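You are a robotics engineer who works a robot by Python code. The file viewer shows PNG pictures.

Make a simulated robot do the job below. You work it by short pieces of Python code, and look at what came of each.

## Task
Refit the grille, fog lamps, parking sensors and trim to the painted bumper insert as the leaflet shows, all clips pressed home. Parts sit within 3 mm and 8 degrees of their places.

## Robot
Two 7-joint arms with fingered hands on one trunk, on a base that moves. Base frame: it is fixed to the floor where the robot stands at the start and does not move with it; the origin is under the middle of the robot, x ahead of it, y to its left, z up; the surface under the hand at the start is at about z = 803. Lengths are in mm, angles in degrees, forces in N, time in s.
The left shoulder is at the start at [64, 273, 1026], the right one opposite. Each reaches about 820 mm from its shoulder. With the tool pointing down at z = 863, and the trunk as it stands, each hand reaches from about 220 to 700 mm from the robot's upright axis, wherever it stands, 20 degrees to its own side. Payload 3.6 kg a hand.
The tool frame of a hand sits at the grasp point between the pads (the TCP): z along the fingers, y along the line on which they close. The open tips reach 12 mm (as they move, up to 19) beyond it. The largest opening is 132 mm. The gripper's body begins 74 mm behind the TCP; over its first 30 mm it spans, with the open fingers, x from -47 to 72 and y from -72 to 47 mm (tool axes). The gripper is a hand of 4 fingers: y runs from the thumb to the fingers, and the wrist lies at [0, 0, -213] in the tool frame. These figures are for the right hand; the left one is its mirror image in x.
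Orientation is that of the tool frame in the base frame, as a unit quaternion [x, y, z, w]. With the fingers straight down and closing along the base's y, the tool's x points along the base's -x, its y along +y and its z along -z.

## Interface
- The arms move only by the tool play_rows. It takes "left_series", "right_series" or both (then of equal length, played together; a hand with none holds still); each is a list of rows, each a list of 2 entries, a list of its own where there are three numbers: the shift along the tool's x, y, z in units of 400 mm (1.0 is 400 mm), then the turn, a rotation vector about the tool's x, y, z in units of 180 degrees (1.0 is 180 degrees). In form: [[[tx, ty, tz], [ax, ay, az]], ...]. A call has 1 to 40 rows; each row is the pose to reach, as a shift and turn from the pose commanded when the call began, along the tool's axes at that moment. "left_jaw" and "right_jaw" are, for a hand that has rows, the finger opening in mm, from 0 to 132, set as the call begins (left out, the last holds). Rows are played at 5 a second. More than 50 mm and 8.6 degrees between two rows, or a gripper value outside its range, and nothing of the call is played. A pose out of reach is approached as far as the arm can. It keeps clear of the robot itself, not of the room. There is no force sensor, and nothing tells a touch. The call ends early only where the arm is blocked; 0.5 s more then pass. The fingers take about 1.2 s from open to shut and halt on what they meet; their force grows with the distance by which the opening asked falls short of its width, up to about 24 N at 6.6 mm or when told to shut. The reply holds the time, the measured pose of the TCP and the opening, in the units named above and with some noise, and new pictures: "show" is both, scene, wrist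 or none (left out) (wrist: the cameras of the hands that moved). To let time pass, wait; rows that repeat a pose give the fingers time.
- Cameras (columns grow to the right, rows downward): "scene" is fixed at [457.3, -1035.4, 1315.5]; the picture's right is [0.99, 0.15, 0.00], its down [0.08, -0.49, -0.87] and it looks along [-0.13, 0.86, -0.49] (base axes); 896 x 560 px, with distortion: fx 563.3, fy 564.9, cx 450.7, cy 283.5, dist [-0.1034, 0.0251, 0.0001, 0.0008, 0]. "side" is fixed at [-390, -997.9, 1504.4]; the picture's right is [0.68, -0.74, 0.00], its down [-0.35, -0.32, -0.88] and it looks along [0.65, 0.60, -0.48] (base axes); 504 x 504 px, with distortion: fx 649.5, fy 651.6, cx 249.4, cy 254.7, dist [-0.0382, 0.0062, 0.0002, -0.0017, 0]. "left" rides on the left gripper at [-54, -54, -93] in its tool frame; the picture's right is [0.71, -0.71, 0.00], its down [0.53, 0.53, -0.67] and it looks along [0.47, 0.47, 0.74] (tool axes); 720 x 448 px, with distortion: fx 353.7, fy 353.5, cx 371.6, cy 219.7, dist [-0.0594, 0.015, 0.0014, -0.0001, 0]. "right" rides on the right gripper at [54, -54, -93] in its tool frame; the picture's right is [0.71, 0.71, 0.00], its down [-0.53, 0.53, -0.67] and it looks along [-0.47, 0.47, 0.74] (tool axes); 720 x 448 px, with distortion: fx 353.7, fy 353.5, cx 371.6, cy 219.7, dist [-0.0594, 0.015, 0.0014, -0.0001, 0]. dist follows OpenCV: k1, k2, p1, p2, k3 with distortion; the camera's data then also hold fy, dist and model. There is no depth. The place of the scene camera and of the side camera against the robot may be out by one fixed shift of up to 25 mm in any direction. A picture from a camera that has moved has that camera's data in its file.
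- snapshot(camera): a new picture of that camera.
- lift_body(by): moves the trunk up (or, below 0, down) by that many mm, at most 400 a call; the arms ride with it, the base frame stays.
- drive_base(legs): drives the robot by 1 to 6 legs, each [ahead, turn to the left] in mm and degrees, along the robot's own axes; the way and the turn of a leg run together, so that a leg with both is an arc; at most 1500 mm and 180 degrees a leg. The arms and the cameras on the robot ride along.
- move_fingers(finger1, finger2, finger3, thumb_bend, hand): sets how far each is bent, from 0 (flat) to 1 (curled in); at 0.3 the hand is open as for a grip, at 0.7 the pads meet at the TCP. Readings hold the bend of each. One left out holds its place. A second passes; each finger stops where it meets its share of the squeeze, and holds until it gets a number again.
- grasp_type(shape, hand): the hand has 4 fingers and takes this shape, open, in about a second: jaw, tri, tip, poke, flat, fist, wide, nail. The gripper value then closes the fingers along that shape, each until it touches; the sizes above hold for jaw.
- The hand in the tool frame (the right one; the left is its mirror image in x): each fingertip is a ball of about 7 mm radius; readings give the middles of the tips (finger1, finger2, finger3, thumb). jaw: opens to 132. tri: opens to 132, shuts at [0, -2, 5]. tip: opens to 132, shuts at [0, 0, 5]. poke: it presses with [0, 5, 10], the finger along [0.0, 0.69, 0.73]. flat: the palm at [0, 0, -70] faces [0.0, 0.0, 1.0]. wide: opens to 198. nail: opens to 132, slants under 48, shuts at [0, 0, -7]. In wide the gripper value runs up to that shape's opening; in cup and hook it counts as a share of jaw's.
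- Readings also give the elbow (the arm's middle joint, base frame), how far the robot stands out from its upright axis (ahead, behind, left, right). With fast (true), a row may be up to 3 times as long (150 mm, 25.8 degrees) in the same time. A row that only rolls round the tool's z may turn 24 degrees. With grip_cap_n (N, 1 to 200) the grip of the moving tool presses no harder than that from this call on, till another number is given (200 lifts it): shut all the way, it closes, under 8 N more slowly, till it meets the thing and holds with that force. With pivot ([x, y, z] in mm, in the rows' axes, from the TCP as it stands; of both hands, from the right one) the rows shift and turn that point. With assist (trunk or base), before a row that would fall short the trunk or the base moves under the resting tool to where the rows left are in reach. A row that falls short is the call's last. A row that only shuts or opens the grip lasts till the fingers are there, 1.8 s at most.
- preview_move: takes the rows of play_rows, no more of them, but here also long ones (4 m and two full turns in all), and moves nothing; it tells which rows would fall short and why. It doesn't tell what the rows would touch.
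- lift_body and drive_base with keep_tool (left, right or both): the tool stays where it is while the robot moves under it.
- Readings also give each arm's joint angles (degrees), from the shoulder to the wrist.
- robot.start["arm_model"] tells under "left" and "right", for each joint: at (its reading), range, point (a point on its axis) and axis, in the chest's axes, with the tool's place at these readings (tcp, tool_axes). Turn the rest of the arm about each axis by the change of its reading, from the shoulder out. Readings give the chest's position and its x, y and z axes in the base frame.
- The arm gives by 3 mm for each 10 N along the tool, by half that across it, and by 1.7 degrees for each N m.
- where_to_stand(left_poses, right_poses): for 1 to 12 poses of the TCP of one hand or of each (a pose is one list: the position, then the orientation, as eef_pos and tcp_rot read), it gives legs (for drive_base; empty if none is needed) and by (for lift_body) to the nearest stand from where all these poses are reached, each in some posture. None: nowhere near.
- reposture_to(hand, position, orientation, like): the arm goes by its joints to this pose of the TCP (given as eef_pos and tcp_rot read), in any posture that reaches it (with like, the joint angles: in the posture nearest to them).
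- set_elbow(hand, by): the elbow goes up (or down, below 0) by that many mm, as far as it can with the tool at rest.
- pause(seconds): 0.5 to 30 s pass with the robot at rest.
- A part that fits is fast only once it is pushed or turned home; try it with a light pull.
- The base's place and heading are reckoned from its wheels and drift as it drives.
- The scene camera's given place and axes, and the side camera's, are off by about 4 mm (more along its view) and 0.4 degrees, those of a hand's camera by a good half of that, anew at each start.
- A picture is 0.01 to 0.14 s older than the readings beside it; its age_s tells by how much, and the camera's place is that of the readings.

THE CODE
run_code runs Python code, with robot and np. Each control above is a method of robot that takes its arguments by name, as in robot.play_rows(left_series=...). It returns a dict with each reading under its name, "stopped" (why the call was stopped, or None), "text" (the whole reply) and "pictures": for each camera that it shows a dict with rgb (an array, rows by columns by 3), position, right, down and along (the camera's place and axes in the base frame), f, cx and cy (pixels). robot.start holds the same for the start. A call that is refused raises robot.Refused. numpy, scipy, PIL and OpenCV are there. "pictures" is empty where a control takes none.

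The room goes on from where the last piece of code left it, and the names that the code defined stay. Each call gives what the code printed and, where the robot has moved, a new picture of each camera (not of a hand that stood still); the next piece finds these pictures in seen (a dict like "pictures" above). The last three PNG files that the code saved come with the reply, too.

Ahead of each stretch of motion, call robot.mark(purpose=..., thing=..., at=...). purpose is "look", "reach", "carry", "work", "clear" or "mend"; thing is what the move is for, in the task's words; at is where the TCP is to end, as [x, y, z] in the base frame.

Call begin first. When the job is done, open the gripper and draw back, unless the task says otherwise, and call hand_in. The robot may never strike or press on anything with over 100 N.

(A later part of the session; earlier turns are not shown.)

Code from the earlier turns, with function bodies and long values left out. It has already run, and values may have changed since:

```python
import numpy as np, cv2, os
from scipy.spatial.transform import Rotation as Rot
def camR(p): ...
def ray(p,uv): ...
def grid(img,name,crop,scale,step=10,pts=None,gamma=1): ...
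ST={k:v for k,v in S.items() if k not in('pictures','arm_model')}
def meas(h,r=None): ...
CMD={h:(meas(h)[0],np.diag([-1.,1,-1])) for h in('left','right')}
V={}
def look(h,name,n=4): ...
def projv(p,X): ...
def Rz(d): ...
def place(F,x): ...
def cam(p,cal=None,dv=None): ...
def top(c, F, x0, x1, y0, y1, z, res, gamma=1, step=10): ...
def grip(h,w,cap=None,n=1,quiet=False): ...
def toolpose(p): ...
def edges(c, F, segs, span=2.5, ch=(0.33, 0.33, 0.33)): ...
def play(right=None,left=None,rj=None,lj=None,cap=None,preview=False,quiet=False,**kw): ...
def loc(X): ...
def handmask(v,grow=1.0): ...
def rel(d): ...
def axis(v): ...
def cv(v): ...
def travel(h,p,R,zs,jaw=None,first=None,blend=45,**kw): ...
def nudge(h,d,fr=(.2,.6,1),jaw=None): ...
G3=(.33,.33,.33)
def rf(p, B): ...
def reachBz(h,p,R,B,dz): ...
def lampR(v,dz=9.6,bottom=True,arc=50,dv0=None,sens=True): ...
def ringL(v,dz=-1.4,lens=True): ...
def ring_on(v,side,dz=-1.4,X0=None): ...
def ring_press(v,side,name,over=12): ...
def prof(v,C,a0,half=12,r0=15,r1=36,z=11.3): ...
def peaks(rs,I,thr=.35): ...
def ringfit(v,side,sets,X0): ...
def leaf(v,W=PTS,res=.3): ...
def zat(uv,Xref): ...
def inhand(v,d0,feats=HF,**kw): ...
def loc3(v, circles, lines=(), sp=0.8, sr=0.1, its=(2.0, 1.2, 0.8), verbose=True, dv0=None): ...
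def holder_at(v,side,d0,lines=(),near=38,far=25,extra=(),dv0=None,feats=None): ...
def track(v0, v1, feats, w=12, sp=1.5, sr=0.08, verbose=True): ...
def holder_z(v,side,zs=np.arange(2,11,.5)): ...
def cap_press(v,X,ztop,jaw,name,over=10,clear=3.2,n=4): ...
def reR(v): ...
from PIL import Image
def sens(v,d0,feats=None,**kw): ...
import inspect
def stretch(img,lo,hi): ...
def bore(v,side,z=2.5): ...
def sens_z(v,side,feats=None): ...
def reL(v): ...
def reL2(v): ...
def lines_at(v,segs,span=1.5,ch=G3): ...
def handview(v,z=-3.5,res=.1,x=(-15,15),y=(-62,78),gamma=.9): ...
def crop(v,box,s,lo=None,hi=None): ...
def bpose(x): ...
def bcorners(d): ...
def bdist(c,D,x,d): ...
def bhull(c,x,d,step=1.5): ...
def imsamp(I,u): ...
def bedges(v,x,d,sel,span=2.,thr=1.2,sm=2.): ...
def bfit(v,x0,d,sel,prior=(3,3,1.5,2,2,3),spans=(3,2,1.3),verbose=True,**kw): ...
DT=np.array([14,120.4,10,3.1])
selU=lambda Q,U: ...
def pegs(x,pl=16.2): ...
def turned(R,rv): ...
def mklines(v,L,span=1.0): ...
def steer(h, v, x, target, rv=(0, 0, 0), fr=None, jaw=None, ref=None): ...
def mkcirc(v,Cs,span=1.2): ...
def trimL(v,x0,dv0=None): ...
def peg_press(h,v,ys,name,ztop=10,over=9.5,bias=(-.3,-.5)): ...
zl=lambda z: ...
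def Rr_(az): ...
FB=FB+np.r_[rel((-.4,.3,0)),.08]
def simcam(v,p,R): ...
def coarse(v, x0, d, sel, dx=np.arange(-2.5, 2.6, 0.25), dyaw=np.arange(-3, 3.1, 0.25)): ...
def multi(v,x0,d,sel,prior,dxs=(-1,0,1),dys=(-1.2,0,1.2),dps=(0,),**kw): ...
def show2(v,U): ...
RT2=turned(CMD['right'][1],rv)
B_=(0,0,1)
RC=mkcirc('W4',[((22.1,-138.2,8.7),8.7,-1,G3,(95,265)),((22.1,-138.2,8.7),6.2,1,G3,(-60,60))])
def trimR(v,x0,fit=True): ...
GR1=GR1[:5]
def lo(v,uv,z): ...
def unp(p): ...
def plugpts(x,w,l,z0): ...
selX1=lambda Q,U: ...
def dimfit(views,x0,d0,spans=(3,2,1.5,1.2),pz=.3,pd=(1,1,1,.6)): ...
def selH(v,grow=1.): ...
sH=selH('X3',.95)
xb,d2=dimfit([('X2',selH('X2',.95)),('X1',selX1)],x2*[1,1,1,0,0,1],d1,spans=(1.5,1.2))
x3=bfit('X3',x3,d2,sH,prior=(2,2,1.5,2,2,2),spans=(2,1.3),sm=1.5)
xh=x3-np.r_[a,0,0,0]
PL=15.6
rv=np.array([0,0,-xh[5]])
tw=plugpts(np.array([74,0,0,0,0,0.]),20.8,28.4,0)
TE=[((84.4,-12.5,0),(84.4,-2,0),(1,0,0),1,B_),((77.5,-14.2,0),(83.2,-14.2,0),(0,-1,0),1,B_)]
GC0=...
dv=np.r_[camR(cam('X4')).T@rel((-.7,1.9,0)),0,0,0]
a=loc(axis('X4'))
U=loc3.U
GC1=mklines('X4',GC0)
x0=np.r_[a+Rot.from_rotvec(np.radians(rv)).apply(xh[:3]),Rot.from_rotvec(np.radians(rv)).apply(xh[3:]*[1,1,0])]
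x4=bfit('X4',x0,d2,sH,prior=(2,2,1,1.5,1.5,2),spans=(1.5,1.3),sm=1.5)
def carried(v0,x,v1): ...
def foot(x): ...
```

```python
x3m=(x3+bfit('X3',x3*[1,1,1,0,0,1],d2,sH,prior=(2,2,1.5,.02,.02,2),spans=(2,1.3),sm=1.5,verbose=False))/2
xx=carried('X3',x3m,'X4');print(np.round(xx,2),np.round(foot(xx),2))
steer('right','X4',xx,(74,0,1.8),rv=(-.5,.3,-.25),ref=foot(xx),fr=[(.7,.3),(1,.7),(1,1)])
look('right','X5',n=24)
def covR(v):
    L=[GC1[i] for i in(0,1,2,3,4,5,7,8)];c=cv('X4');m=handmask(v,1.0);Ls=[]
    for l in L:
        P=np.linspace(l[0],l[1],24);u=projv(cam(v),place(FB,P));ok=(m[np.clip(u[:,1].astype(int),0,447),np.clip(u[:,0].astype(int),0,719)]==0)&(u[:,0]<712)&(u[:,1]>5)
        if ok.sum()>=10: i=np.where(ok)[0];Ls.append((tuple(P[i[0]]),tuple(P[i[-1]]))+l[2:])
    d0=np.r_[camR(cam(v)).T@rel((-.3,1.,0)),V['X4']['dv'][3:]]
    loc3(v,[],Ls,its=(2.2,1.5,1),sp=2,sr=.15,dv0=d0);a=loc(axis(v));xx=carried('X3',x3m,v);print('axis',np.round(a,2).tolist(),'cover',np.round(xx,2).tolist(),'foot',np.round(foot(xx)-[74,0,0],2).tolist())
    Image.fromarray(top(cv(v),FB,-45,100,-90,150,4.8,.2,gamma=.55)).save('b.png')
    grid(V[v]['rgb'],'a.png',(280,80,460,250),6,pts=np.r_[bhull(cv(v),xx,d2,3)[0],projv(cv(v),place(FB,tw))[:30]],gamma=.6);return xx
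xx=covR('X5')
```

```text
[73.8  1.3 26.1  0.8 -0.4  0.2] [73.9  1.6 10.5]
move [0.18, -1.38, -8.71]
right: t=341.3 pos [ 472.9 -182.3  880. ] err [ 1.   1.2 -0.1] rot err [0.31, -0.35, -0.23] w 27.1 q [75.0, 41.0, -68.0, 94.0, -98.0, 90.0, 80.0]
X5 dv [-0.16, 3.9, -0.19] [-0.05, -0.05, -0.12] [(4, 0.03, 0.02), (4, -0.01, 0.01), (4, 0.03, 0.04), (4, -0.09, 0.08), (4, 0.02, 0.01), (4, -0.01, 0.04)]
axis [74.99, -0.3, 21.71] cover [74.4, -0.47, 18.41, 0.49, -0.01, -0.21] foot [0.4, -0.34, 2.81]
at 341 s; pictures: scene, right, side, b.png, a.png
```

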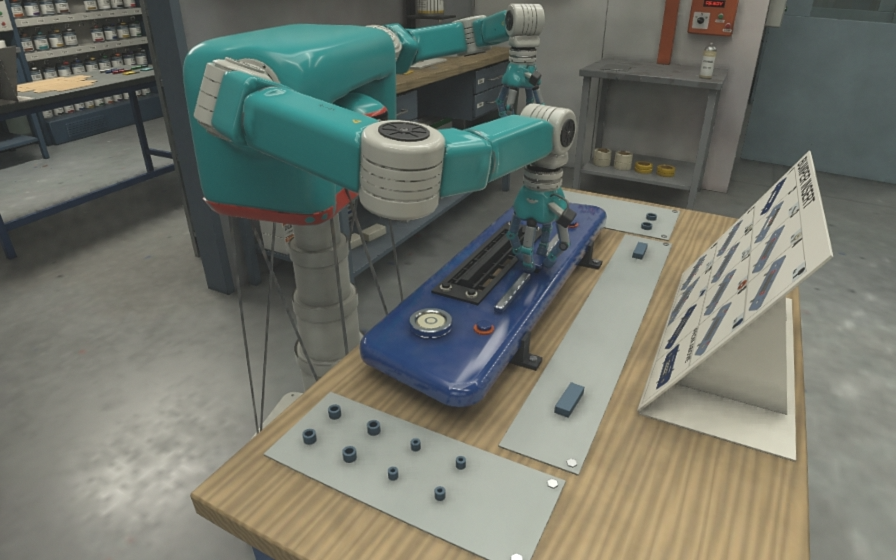

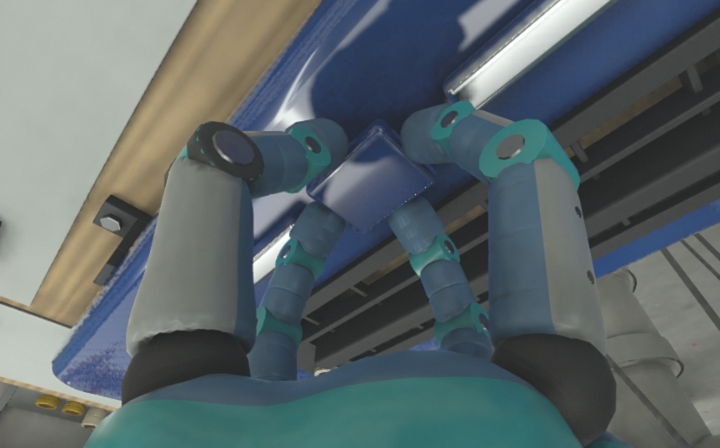

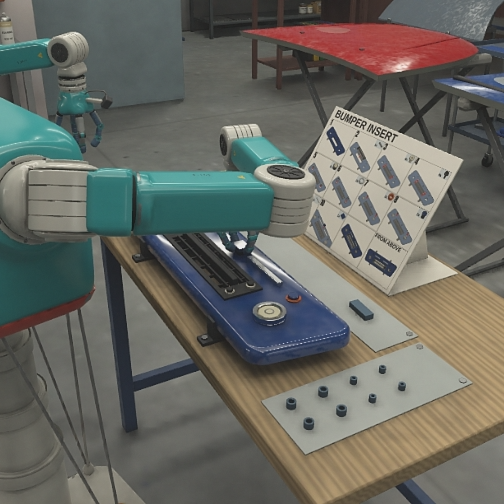

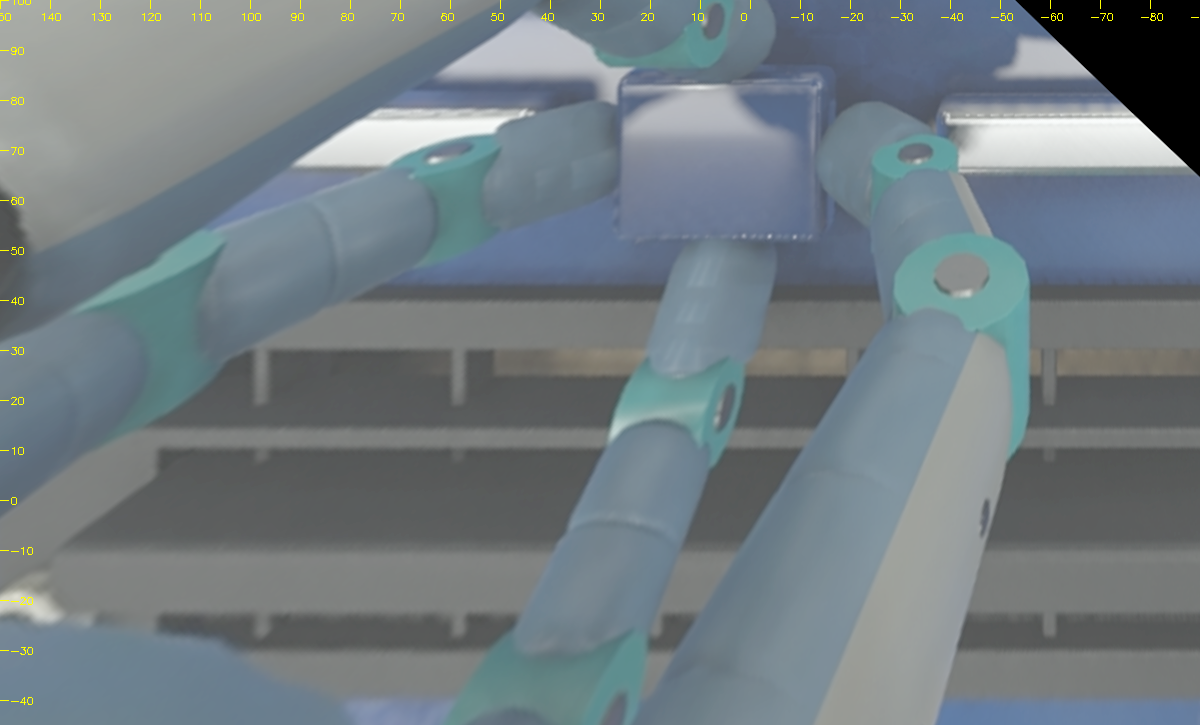

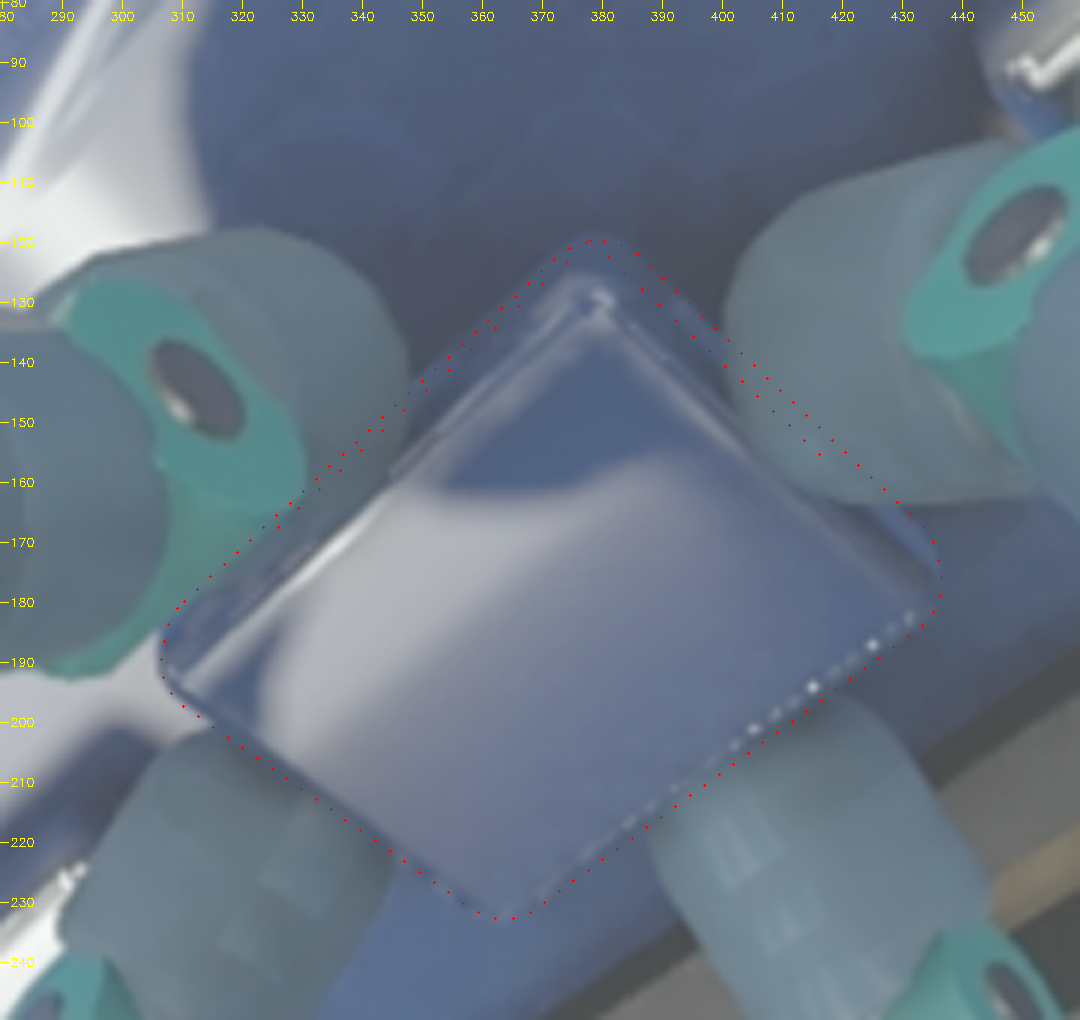

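```python
RB=mklines('X4',[((25.5,-61.3,4.8),(29.5,-61.3,4.8),(0,-1,0),1,(1,0,-.5)),((19.5,-58.6,4.8),(24,-58.6,4.8),(0,1,0),-1,G3),((-26,-58.6,4.8),(-22,-58.6,4.8),(0,1,0),-1,G3),((-26,-61.3,4.8),(-22,-61.3,4.8),(0,-1,0),-1,G3)],span=.9)
exec(inspect.getsource(covR).replace("L=[GC1[i] for i in(0,1,2,3,4,5,7,8)]","L=[GC1[i] for i in(0,1,2,3,4,5,7,8)]+RB").replace("rel((-.3,1.,0))","rel(g)").replace("def covR(v)","def covR(v,g=(-.3,1.5,0))").replace("    loc3(v,[],Ls,its=(2.2,1.5,1),sp=2,sr=.15,dv0=d0)","    loc3(v,[],[l for l in Ls if l[0][1]!=l[1][1] or l[0][1]>0],its=(3,2,1.2),sp=2,sr=.15,dv0=d0,verbose=False);loc3(v,[],Ls,its=(.9,.8),sp=2,sr=.2,dv0=V[v]['dv'])"))
xx=covR('X5');f=foot(xx)-[74,0,0]+[.1,-.1,-.1]
nudge('right',(-f[0],-f[1],.8-f[2]),fr=(.5,1))
look('right','X6',n=24);xx=covR('X6')
```

```text
[25.5, -61.3, 4.8] [0.0, -1.0, 0.0] [0.03, 0.01]
[19.5, -58.6, 4.8] [0.0, 1.0, 0.0] [0.15, 0.1]
[-26.0, -58.6, 4.8] [0.0, 1.0, 0.0] [0.08, 0.01]
[-26.0, -61.3, 4.8] [0.0, -1.0, 0.0] [-0.37, -0.44]
X5 dv [-0.19, 3.79, -0.46] [-0.13, -0.07, -0.08] [(4, 0.01, 0.02), (4, -0.02, 0.01), (4, 0.03, 0.05), (4, -0.09, 0.06), (4, 0.0, 0.01), (4, -0.0, 0.02), (4, -0.05, 0.03), (4, -0.02, 0.04), (4, 0.09, 0.01), (4, 0.09, 0.02)]
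axis [74.9, -0.28, 21.54] cover [74.31, -0.45, 18.24, 0.54, 0.05, -0.26] foot [0.3, -0.31, 2.64]
right: t=342.2 pos [ 474.3 -181.5  877.1] err [ 2.6  1.4 -1.2] rot err [0.31, -0.35, -0.23] w 27.1 q [75.0, 41.0, -68.0, 94.0, -98.0, 90.0, 80.0]
X6 dv [-0.24, 1.32, -0.57] [-0.13, -0.01, -0.09] [(4, 0.03, 0.01), (4, 0.05, 0.01), (4, 0.07, 0.02), (4, 0.22, 0.42), (4, -0.0, 0.0), (4, 0.0, 0.05), (4, -0.06, 0.03), (4, -0.02, 0.01), (4, 0.06, 0.02), (4, 0.1, 0.03)]
axis [74.66, 0.56, 19.07] cover [74.07, 0.39, 15.77, 0.51, 0.01, -0.21] foot [0.07, 0.52, 0.17]
at 342 s; pictures: scene, side, b.png, a.png
```

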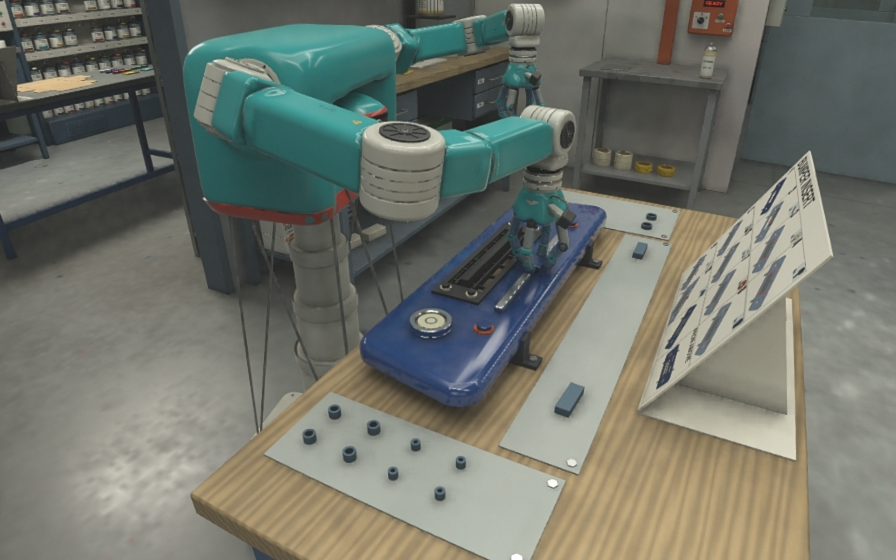

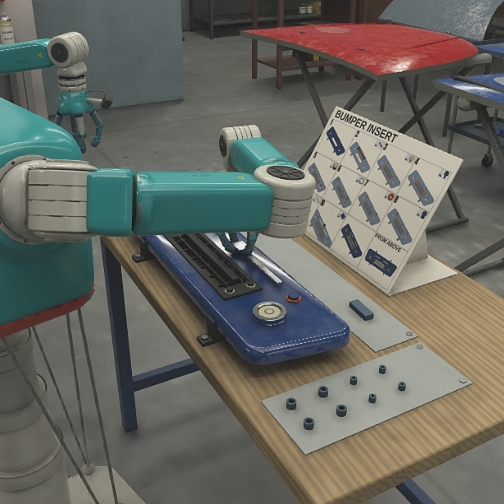

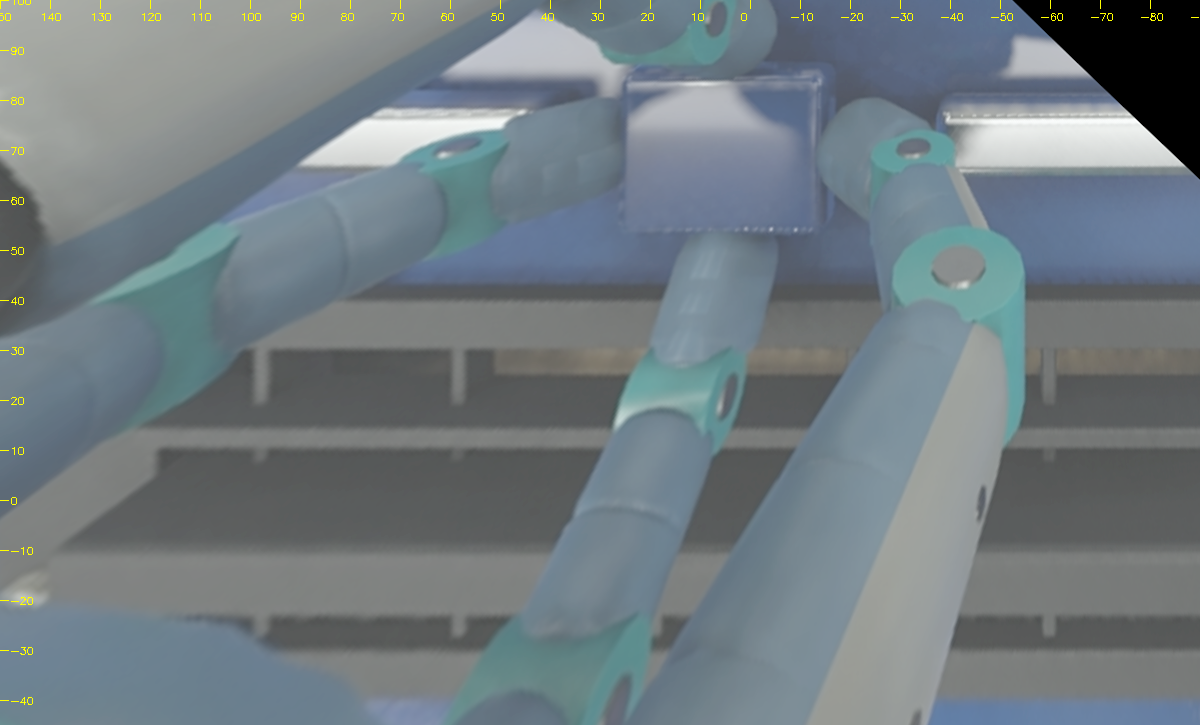

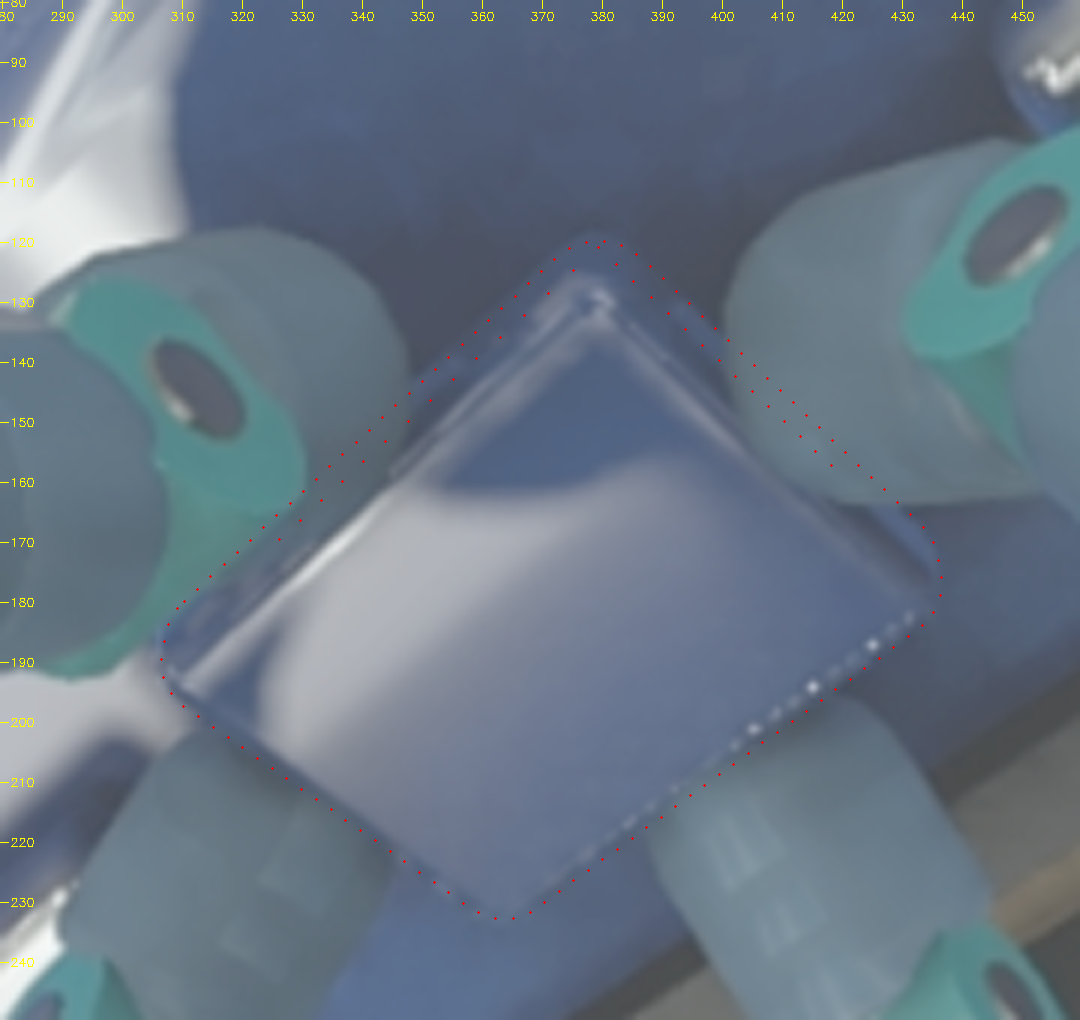

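```python
nudge('right',(-.1,-.3,-3.4),fr=(0,.3,.65,1))
look('right','X7',n=20);xx=covR('X7');print(ST['right_fingertips'])
```

```text
right: t=343.3 pos [ 472.8 -183.6  874.4] err [ 1.3 -0.4 -0.5] rot err [0.38, -0.45, -0.23] w 27.1 q [74.0, 41.0, -68.0, 94.0, -98.0, 89.0, 80.0]
X7 dv [-0.22, 2.08, -0.62] [-0.12, 0.01, -0.12] [(4, 0.12, 0.01), (4, 0.12, 0.01), (4, 0.23, 0.04), (4, 0.57, 0.16), (4, -0.0, 0.0), (4, 0.02, 0.0), (4, -0.04, 0.03), (4, -0.01, 0.01), (4, 0.1, 0.06), (4, 0.08, 0.03)]
axis [74.6, -0.17, 15.82] cover [74.01, -0.34, 12.52, 0.52, 0.0, -0.22] foot [0.01, -0.2, -3.08]
[[24.3, 0.1, 5.6], [-0.8, 19.2, 5.5], [-22.4, -0.2, 5.7], [-0.2, -20.7, 5.5]]
at 343 s; pictures: scene, right, side, b.png, a.png
```

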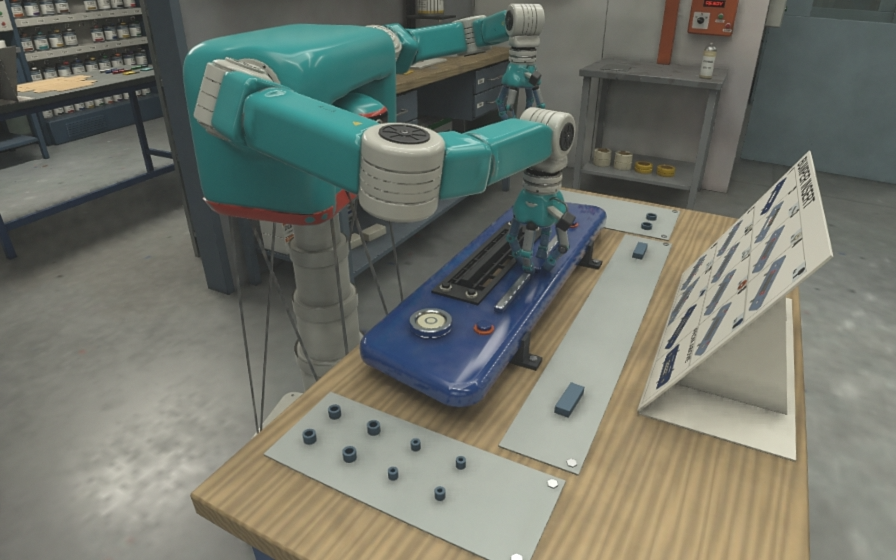

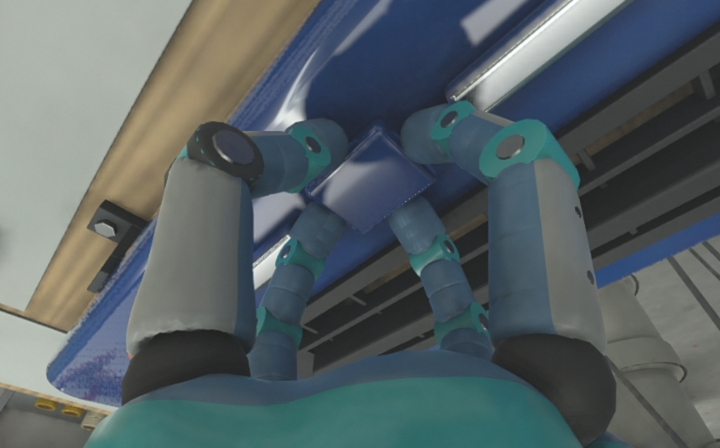

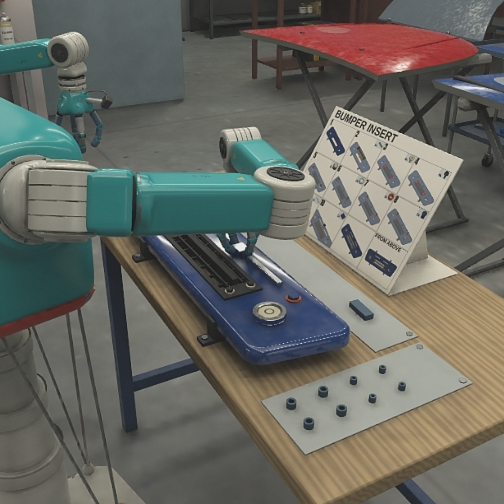

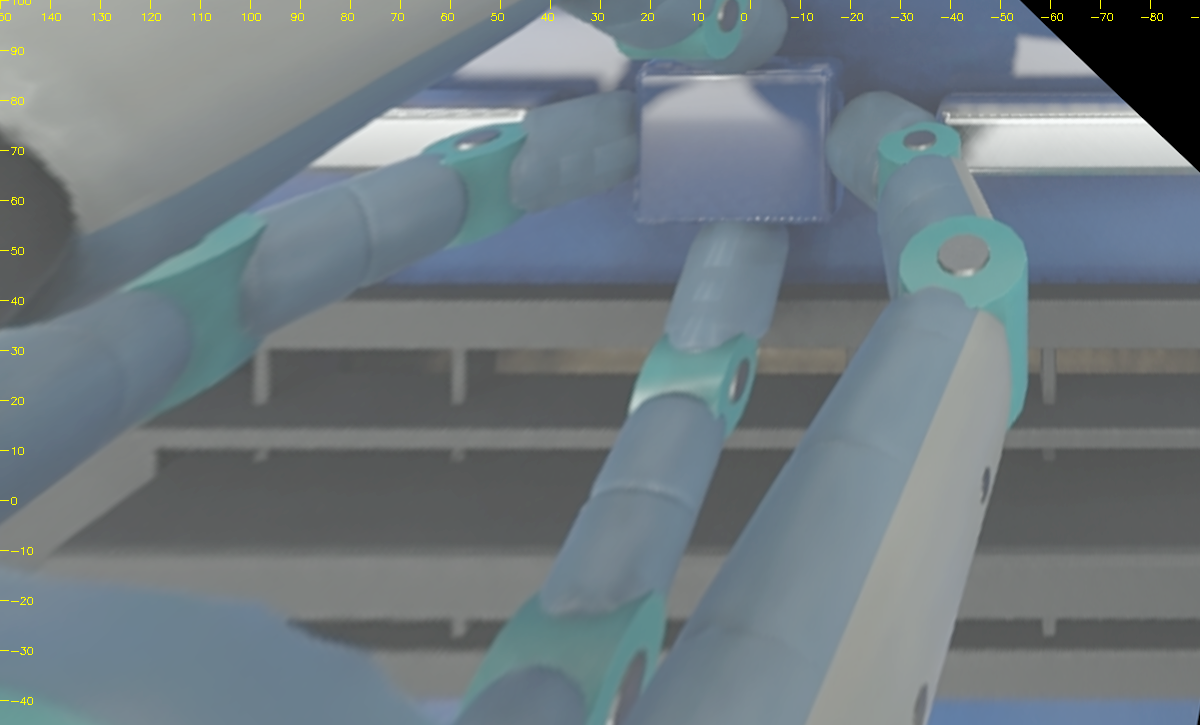

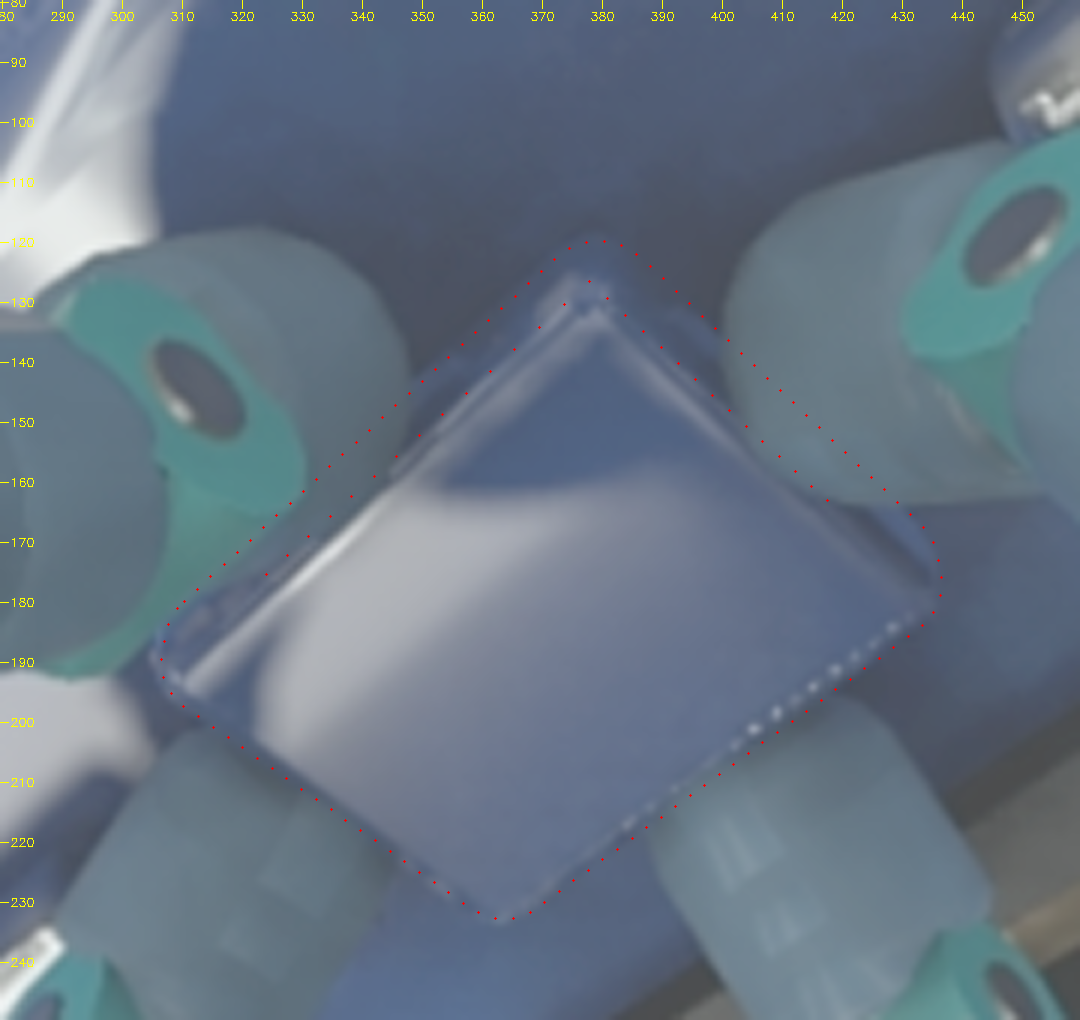

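```python
grip('right',38)
look('right','X8',n=24);covR('X8');print(ST['right_fingertips'])
best=None
for z in np.arange(6.5,13,.5):
    U,Q=bedges('X8',np.array([74,0,z,0,0,0.]),d2,selH('X8',.95),1.0,sm=1.5);r_=bdist(cv('X8'),ray(cv('X8'),U),np.array([74,0,z,0,0,0.]),d2);print(z,len(U),(abs(r_)<.15).sum(),end=' | ')
x8=np.array([74,0,8.3,0,0,0.])
grid(V['X8']['rgb'],'a.png',(280,80,460,250),6,pts=bhull(cv('X8'),x8,d2,3)[0],gamma=.6)
```

```text
right: t=344.3 pos [ 472.7 -183.7  874.4] err [ 1.2 -0.5 -0.5] rot err [0.31, -0.35, -0.23] w 37.1 q [74.0, 41.0, -68.0, 94.0, -98.0, 89.0, 80.0]
Traceback (most recent call last):
  File "code250", line 2, in <module>
    look('right','X8',n=24);covR('X8');print(ST['right_fingertips'])
                            ~~~~^^^^^^
  File "code167", line 17, in loc3
    dv=least_squares(f,dv,loss='soft_l1',f_scale=.7).x
       ~~~~~~~~~~~~~^^^^^^^^^^^^^^^^^^^^^^^^^^^^^^^^
ValueError: Residuals are not finite in the initial point.
at 344 s; pictures: scene, right, side
```

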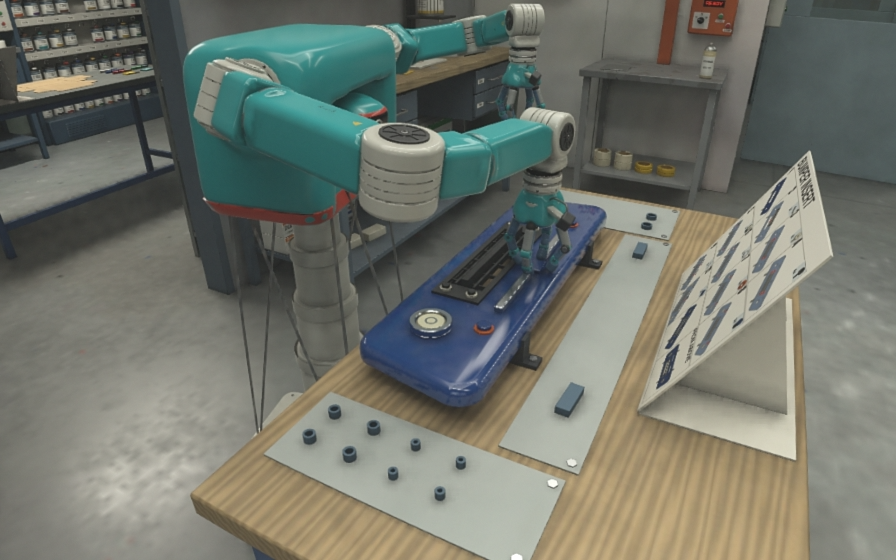

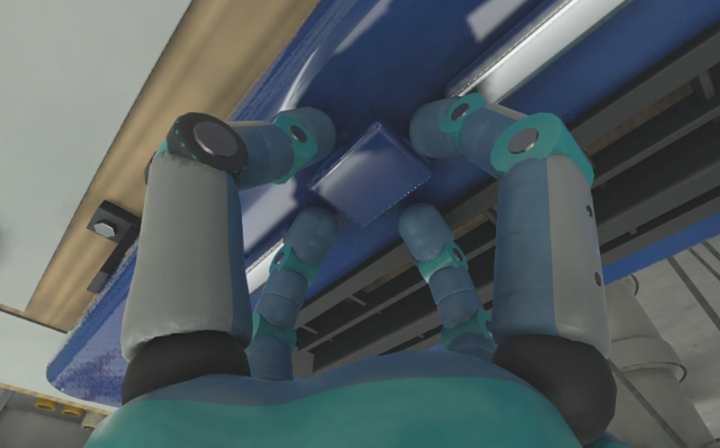

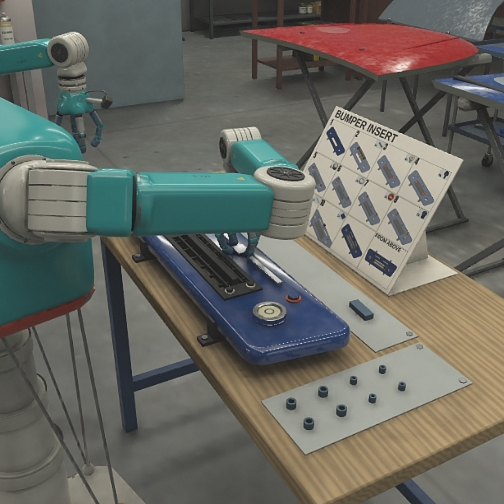

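```python
for k in('position','right','down','along','dv'): V['X8'][k]=V['X7'][k]
print('background shift',cv2.phaseCorrelate(V['X7']['rgb'][150:330,0:125].mean(2),V['X8']['rgb'][150:330,0:125].mean(2)))
ims=[grid(V['X8']['rgb'],'a.png',(295,105,445,240),6,pts=bhull(cv('X8'),np.array([74.1,-.2,z,0,0,0.]),d2,3)[0],gamma=.6) for z in(8.3,10.3)]
Image.fromarray(np.hstack(ims)).save('a.png')
x8=bfit('X8',np.array([74.1,-.2,9,0,0,0.]),d2,selH('X8',.95),prior=(.3,.3,3,1,1,1),spans=(2.5,1.5,1.2),sm=1.5,thr=.8)
grid(V['X8']['rgb'],'b.png',(295,105,445,240),7,pts=bfit.U,gamma=.6)
```

```text
background shift ((0.346033064936897, 0.1897563805202651), 0.9655015713010289)
X8 [73.75, 0.38, 7.65, 2.46, -0.89, -1.2] n 138 mad 0.034 sd [0.13, 0.2, 0.29, 0.48, 0.52, 0.3]
at 344 s; pictures: a.png, b.png
```

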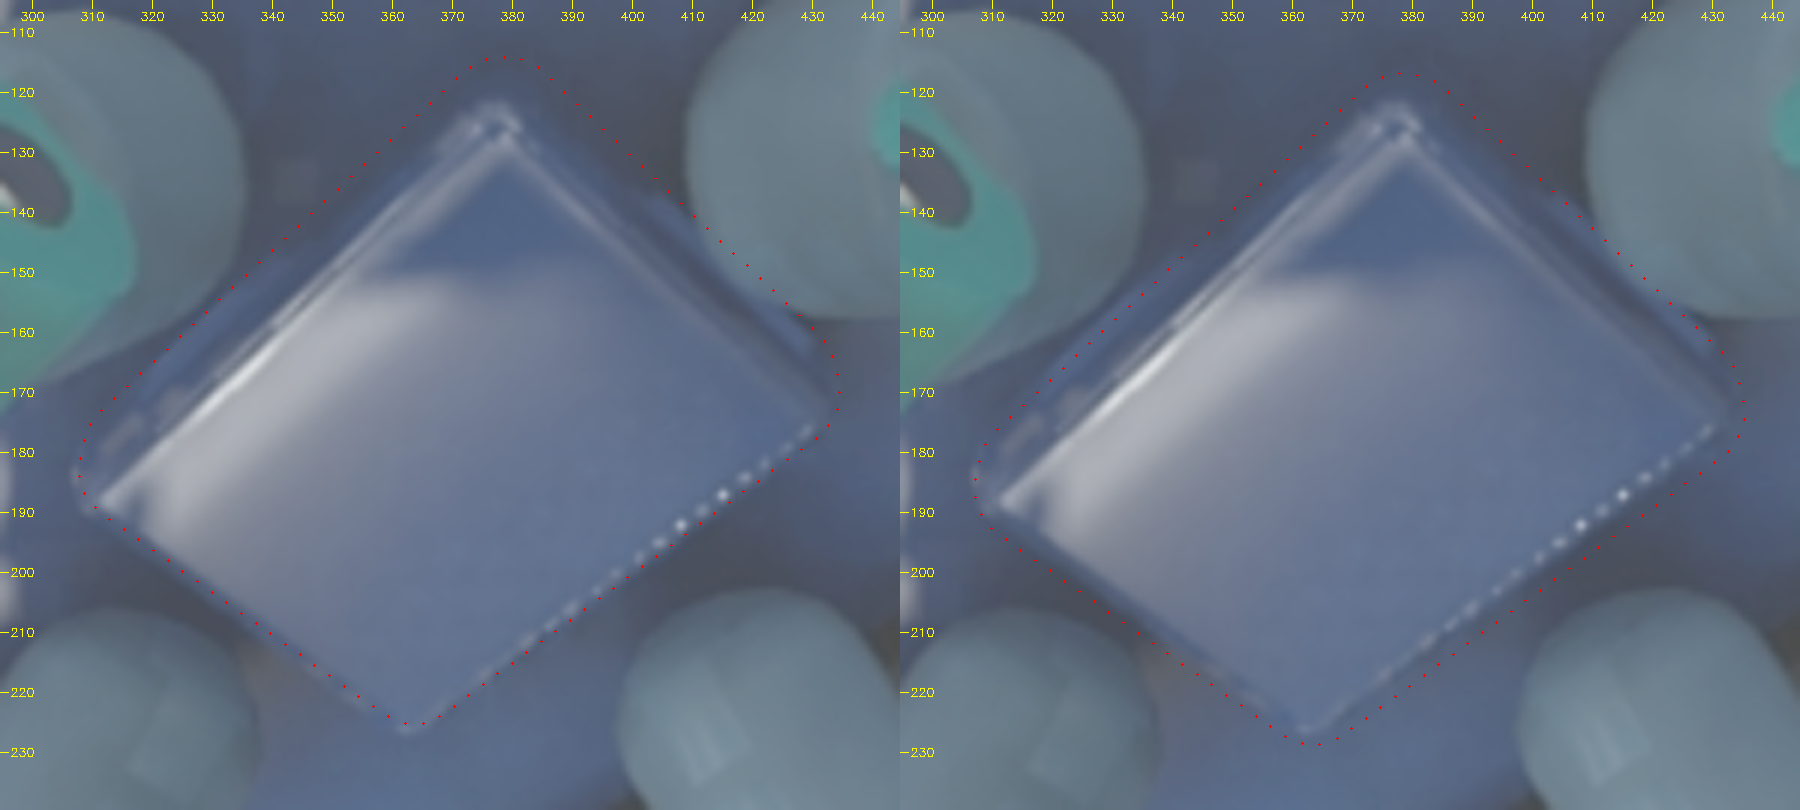

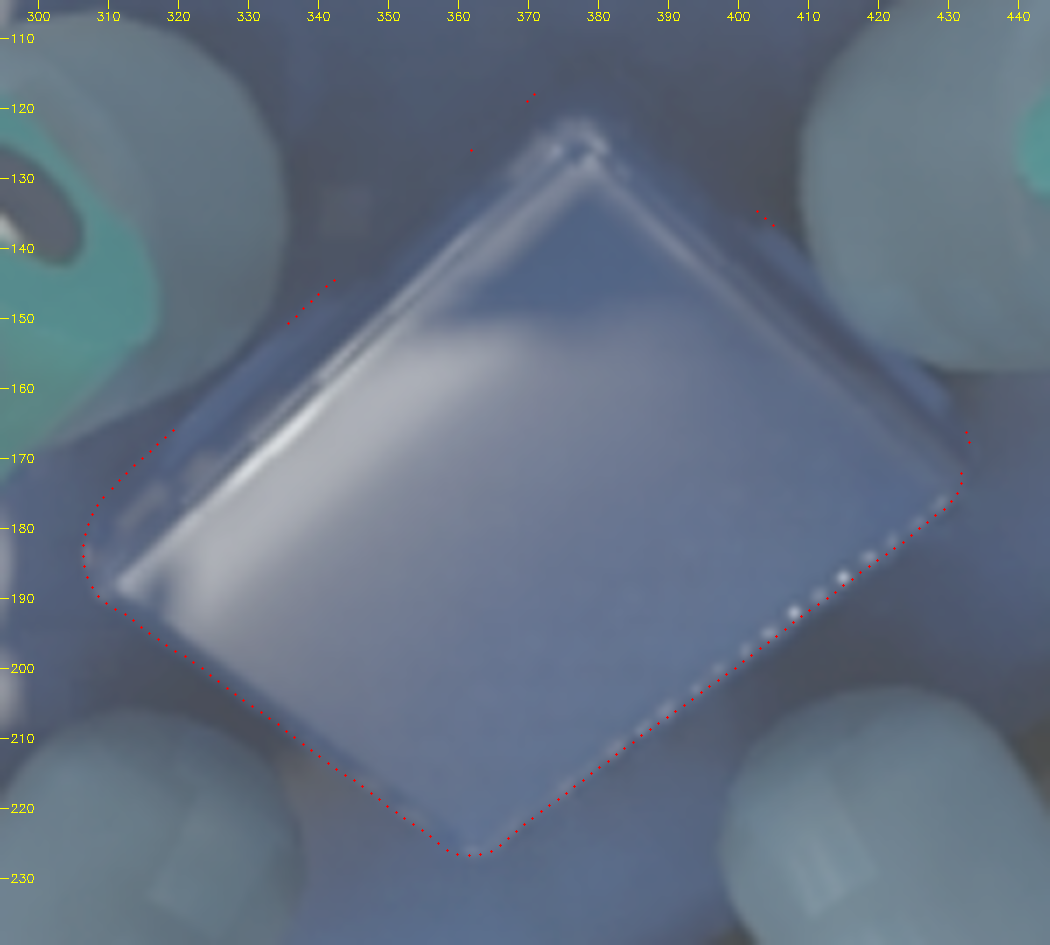

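```python
robot.mark(purpose='work',thing='tow hook cover',at=place(FB,(74,0,23)).tolist())
a=loc(axis('X8'));p0,R0=CMD['right'];P=lambda z:(p0+rel(np.array([74.3,0.2,z])-a),R0)
play(right=[P(23.5),P(27.5)],quiet=True)
play(right=[P(27.5)]*2+[P(z) for z in np.linspace(27.5,12,5)[1:]],rj=5,cap=20)
look('right','X9',n=10);print(ST['right_fingertips'],loc(toolpose('X9')[0]),loc(meas('right')[0]))
```

```text
right: t=347.7 pos [ 473.6 -182.4  881.2] err [ 2.3  0.3 10.1] rot err [0.39, -0.86, -0.23] w 5.6 q [75.0, 41.0, -68.0, 94.0, -98.0, 90.0, 80.0]
[[8.8, 0.0, 4.8], [0.0, 9.0, 5.7], [-9.0, -0.4, 5.0], [-0.5, -9.1, 4.2]] [73.4 -2.3 21.4] [74.8 -1.3 22.5]
at 348 s; pictures: scene, right, side
```

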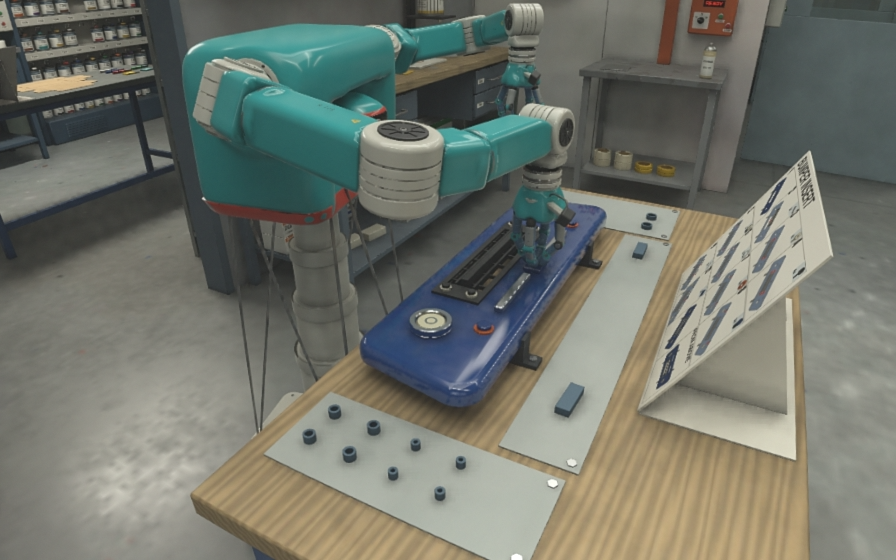

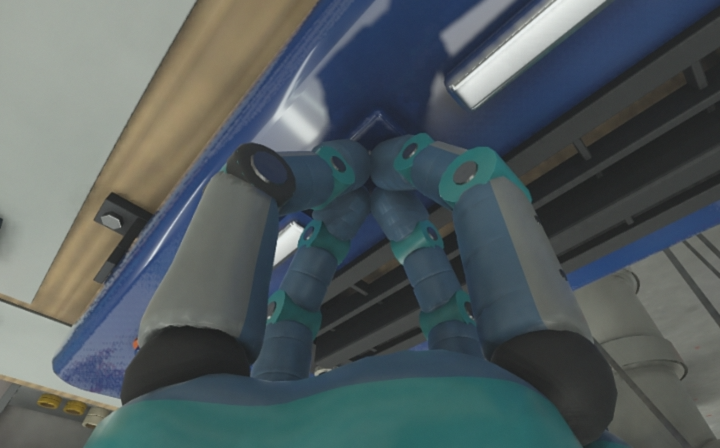

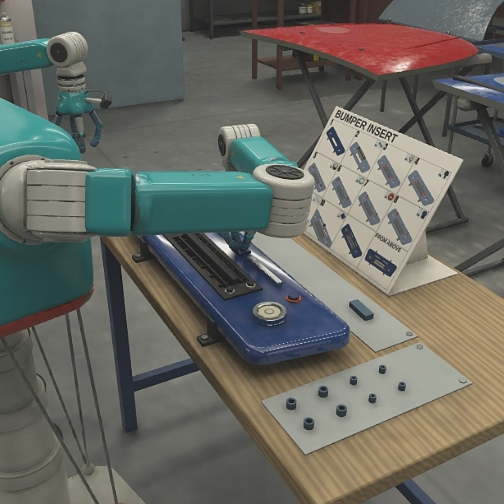

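```python
Rt=turned(RT2,(.4,0,0));pt=np.array([437.9,-281.6,874.3])
robot.mark(purpose='reach',thing='right trim strip',at=place(FB,(74,-104.5,15)).tolist())
travel('right',pt,Rt,895,jaw=34,first=(16,),blend=14,v=34)
def stripR(v):
    loc3(v,RC,GR1[:3],its=(3,2,1.5),sp=2,sr=.15,verbose=False);loc3(v,RC,GR1[:3]+GR1[4:],its=(1.2,1.),sp=2,sr=.15,dv0=V[v]['dv'],verbose=False);print('axis',np.round(loc(axis(v)),2).tolist())
    x=multi(v,np.array([74.0,-98.2,10,0,0,0.]),DT,selU,(2,1,2.5,1,1,2),dxs=(-.4,.4),dys=(0,));show2(v,bfit.U);return x
look('right','Y1',n=16);xa=stripR('Y1');a=loc(axis('Y1'))
if abs(a[0]-74)<1.5 and a[2]<16.5:
    robot.mark(purpose='work',thing='right trim strip (light pull)',at=place(FB,(74,-104.5,17)).tolist())
    grip('right',0,cap=2.5)
    nudge('right',(0,0,2.5),fr=(.5,1))
    look('right','Y2',n=16);xb_=stripR('Y2');print(ST['right_fingertips'])
    Image.fromarray(np.vstack([top(cv(v),FB,55,95,-165,-5,10,.125,gamma=.7) for v in('W8','Y1','Y2')])).save('b.png')
```

```text
right: t=350.1 pos [ 439.  -280.8  874.8] err [1.1 0.8 0.5] rot err [0.06, -0.24, 0.11] w 35.1 q [66.0, 58.0, -64.0, 106.0, -98.0, 88.0, 118.0]
axis [74.38, -105.0, 16.13]
Y1 [74.61, -98.16, 10.66, -0.28, -0.09, 0.07] n 210 mad 0.034 sd [0.08, 0.07, 0.19, 0.15, 1.06, 0.05]
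right: t=351.2 pos [ 438.9 -280.8  874.9] err [1.  0.8 0.6] rot err [0.06, -0.24, 0.22] w 21.3 q [66.0, 58.0, -64.0, 106.0, -98.0, 88.0, 118.0]
right: t=351.8 pos [ 439.2 -281.9  874.1] err [ 1.3 -0.3 -2.7] rot err [0.06, -0.24, 0.22] w 21.2 q [66.0, 58.0, -64.0, 106.0, -98.0, 88.0, 118.0]
axis [74.09, -105.27, 16.01]
Y2 [74.29, -97.89, 10.08, -0.29, -0.26, 0.12] n 200 mad 0.027 sd [0.07, 0.09, 0.18, 0.16, 1.04, 0.04]
[[15.9, -0.2, 4.7], [-0.2, 16.8, 5.2], [-17.8, 0.2, 4.9], [0.3, -17.1, 5.2]]
at 352 s; pictures: scene, right, side, a.png, b.png
```

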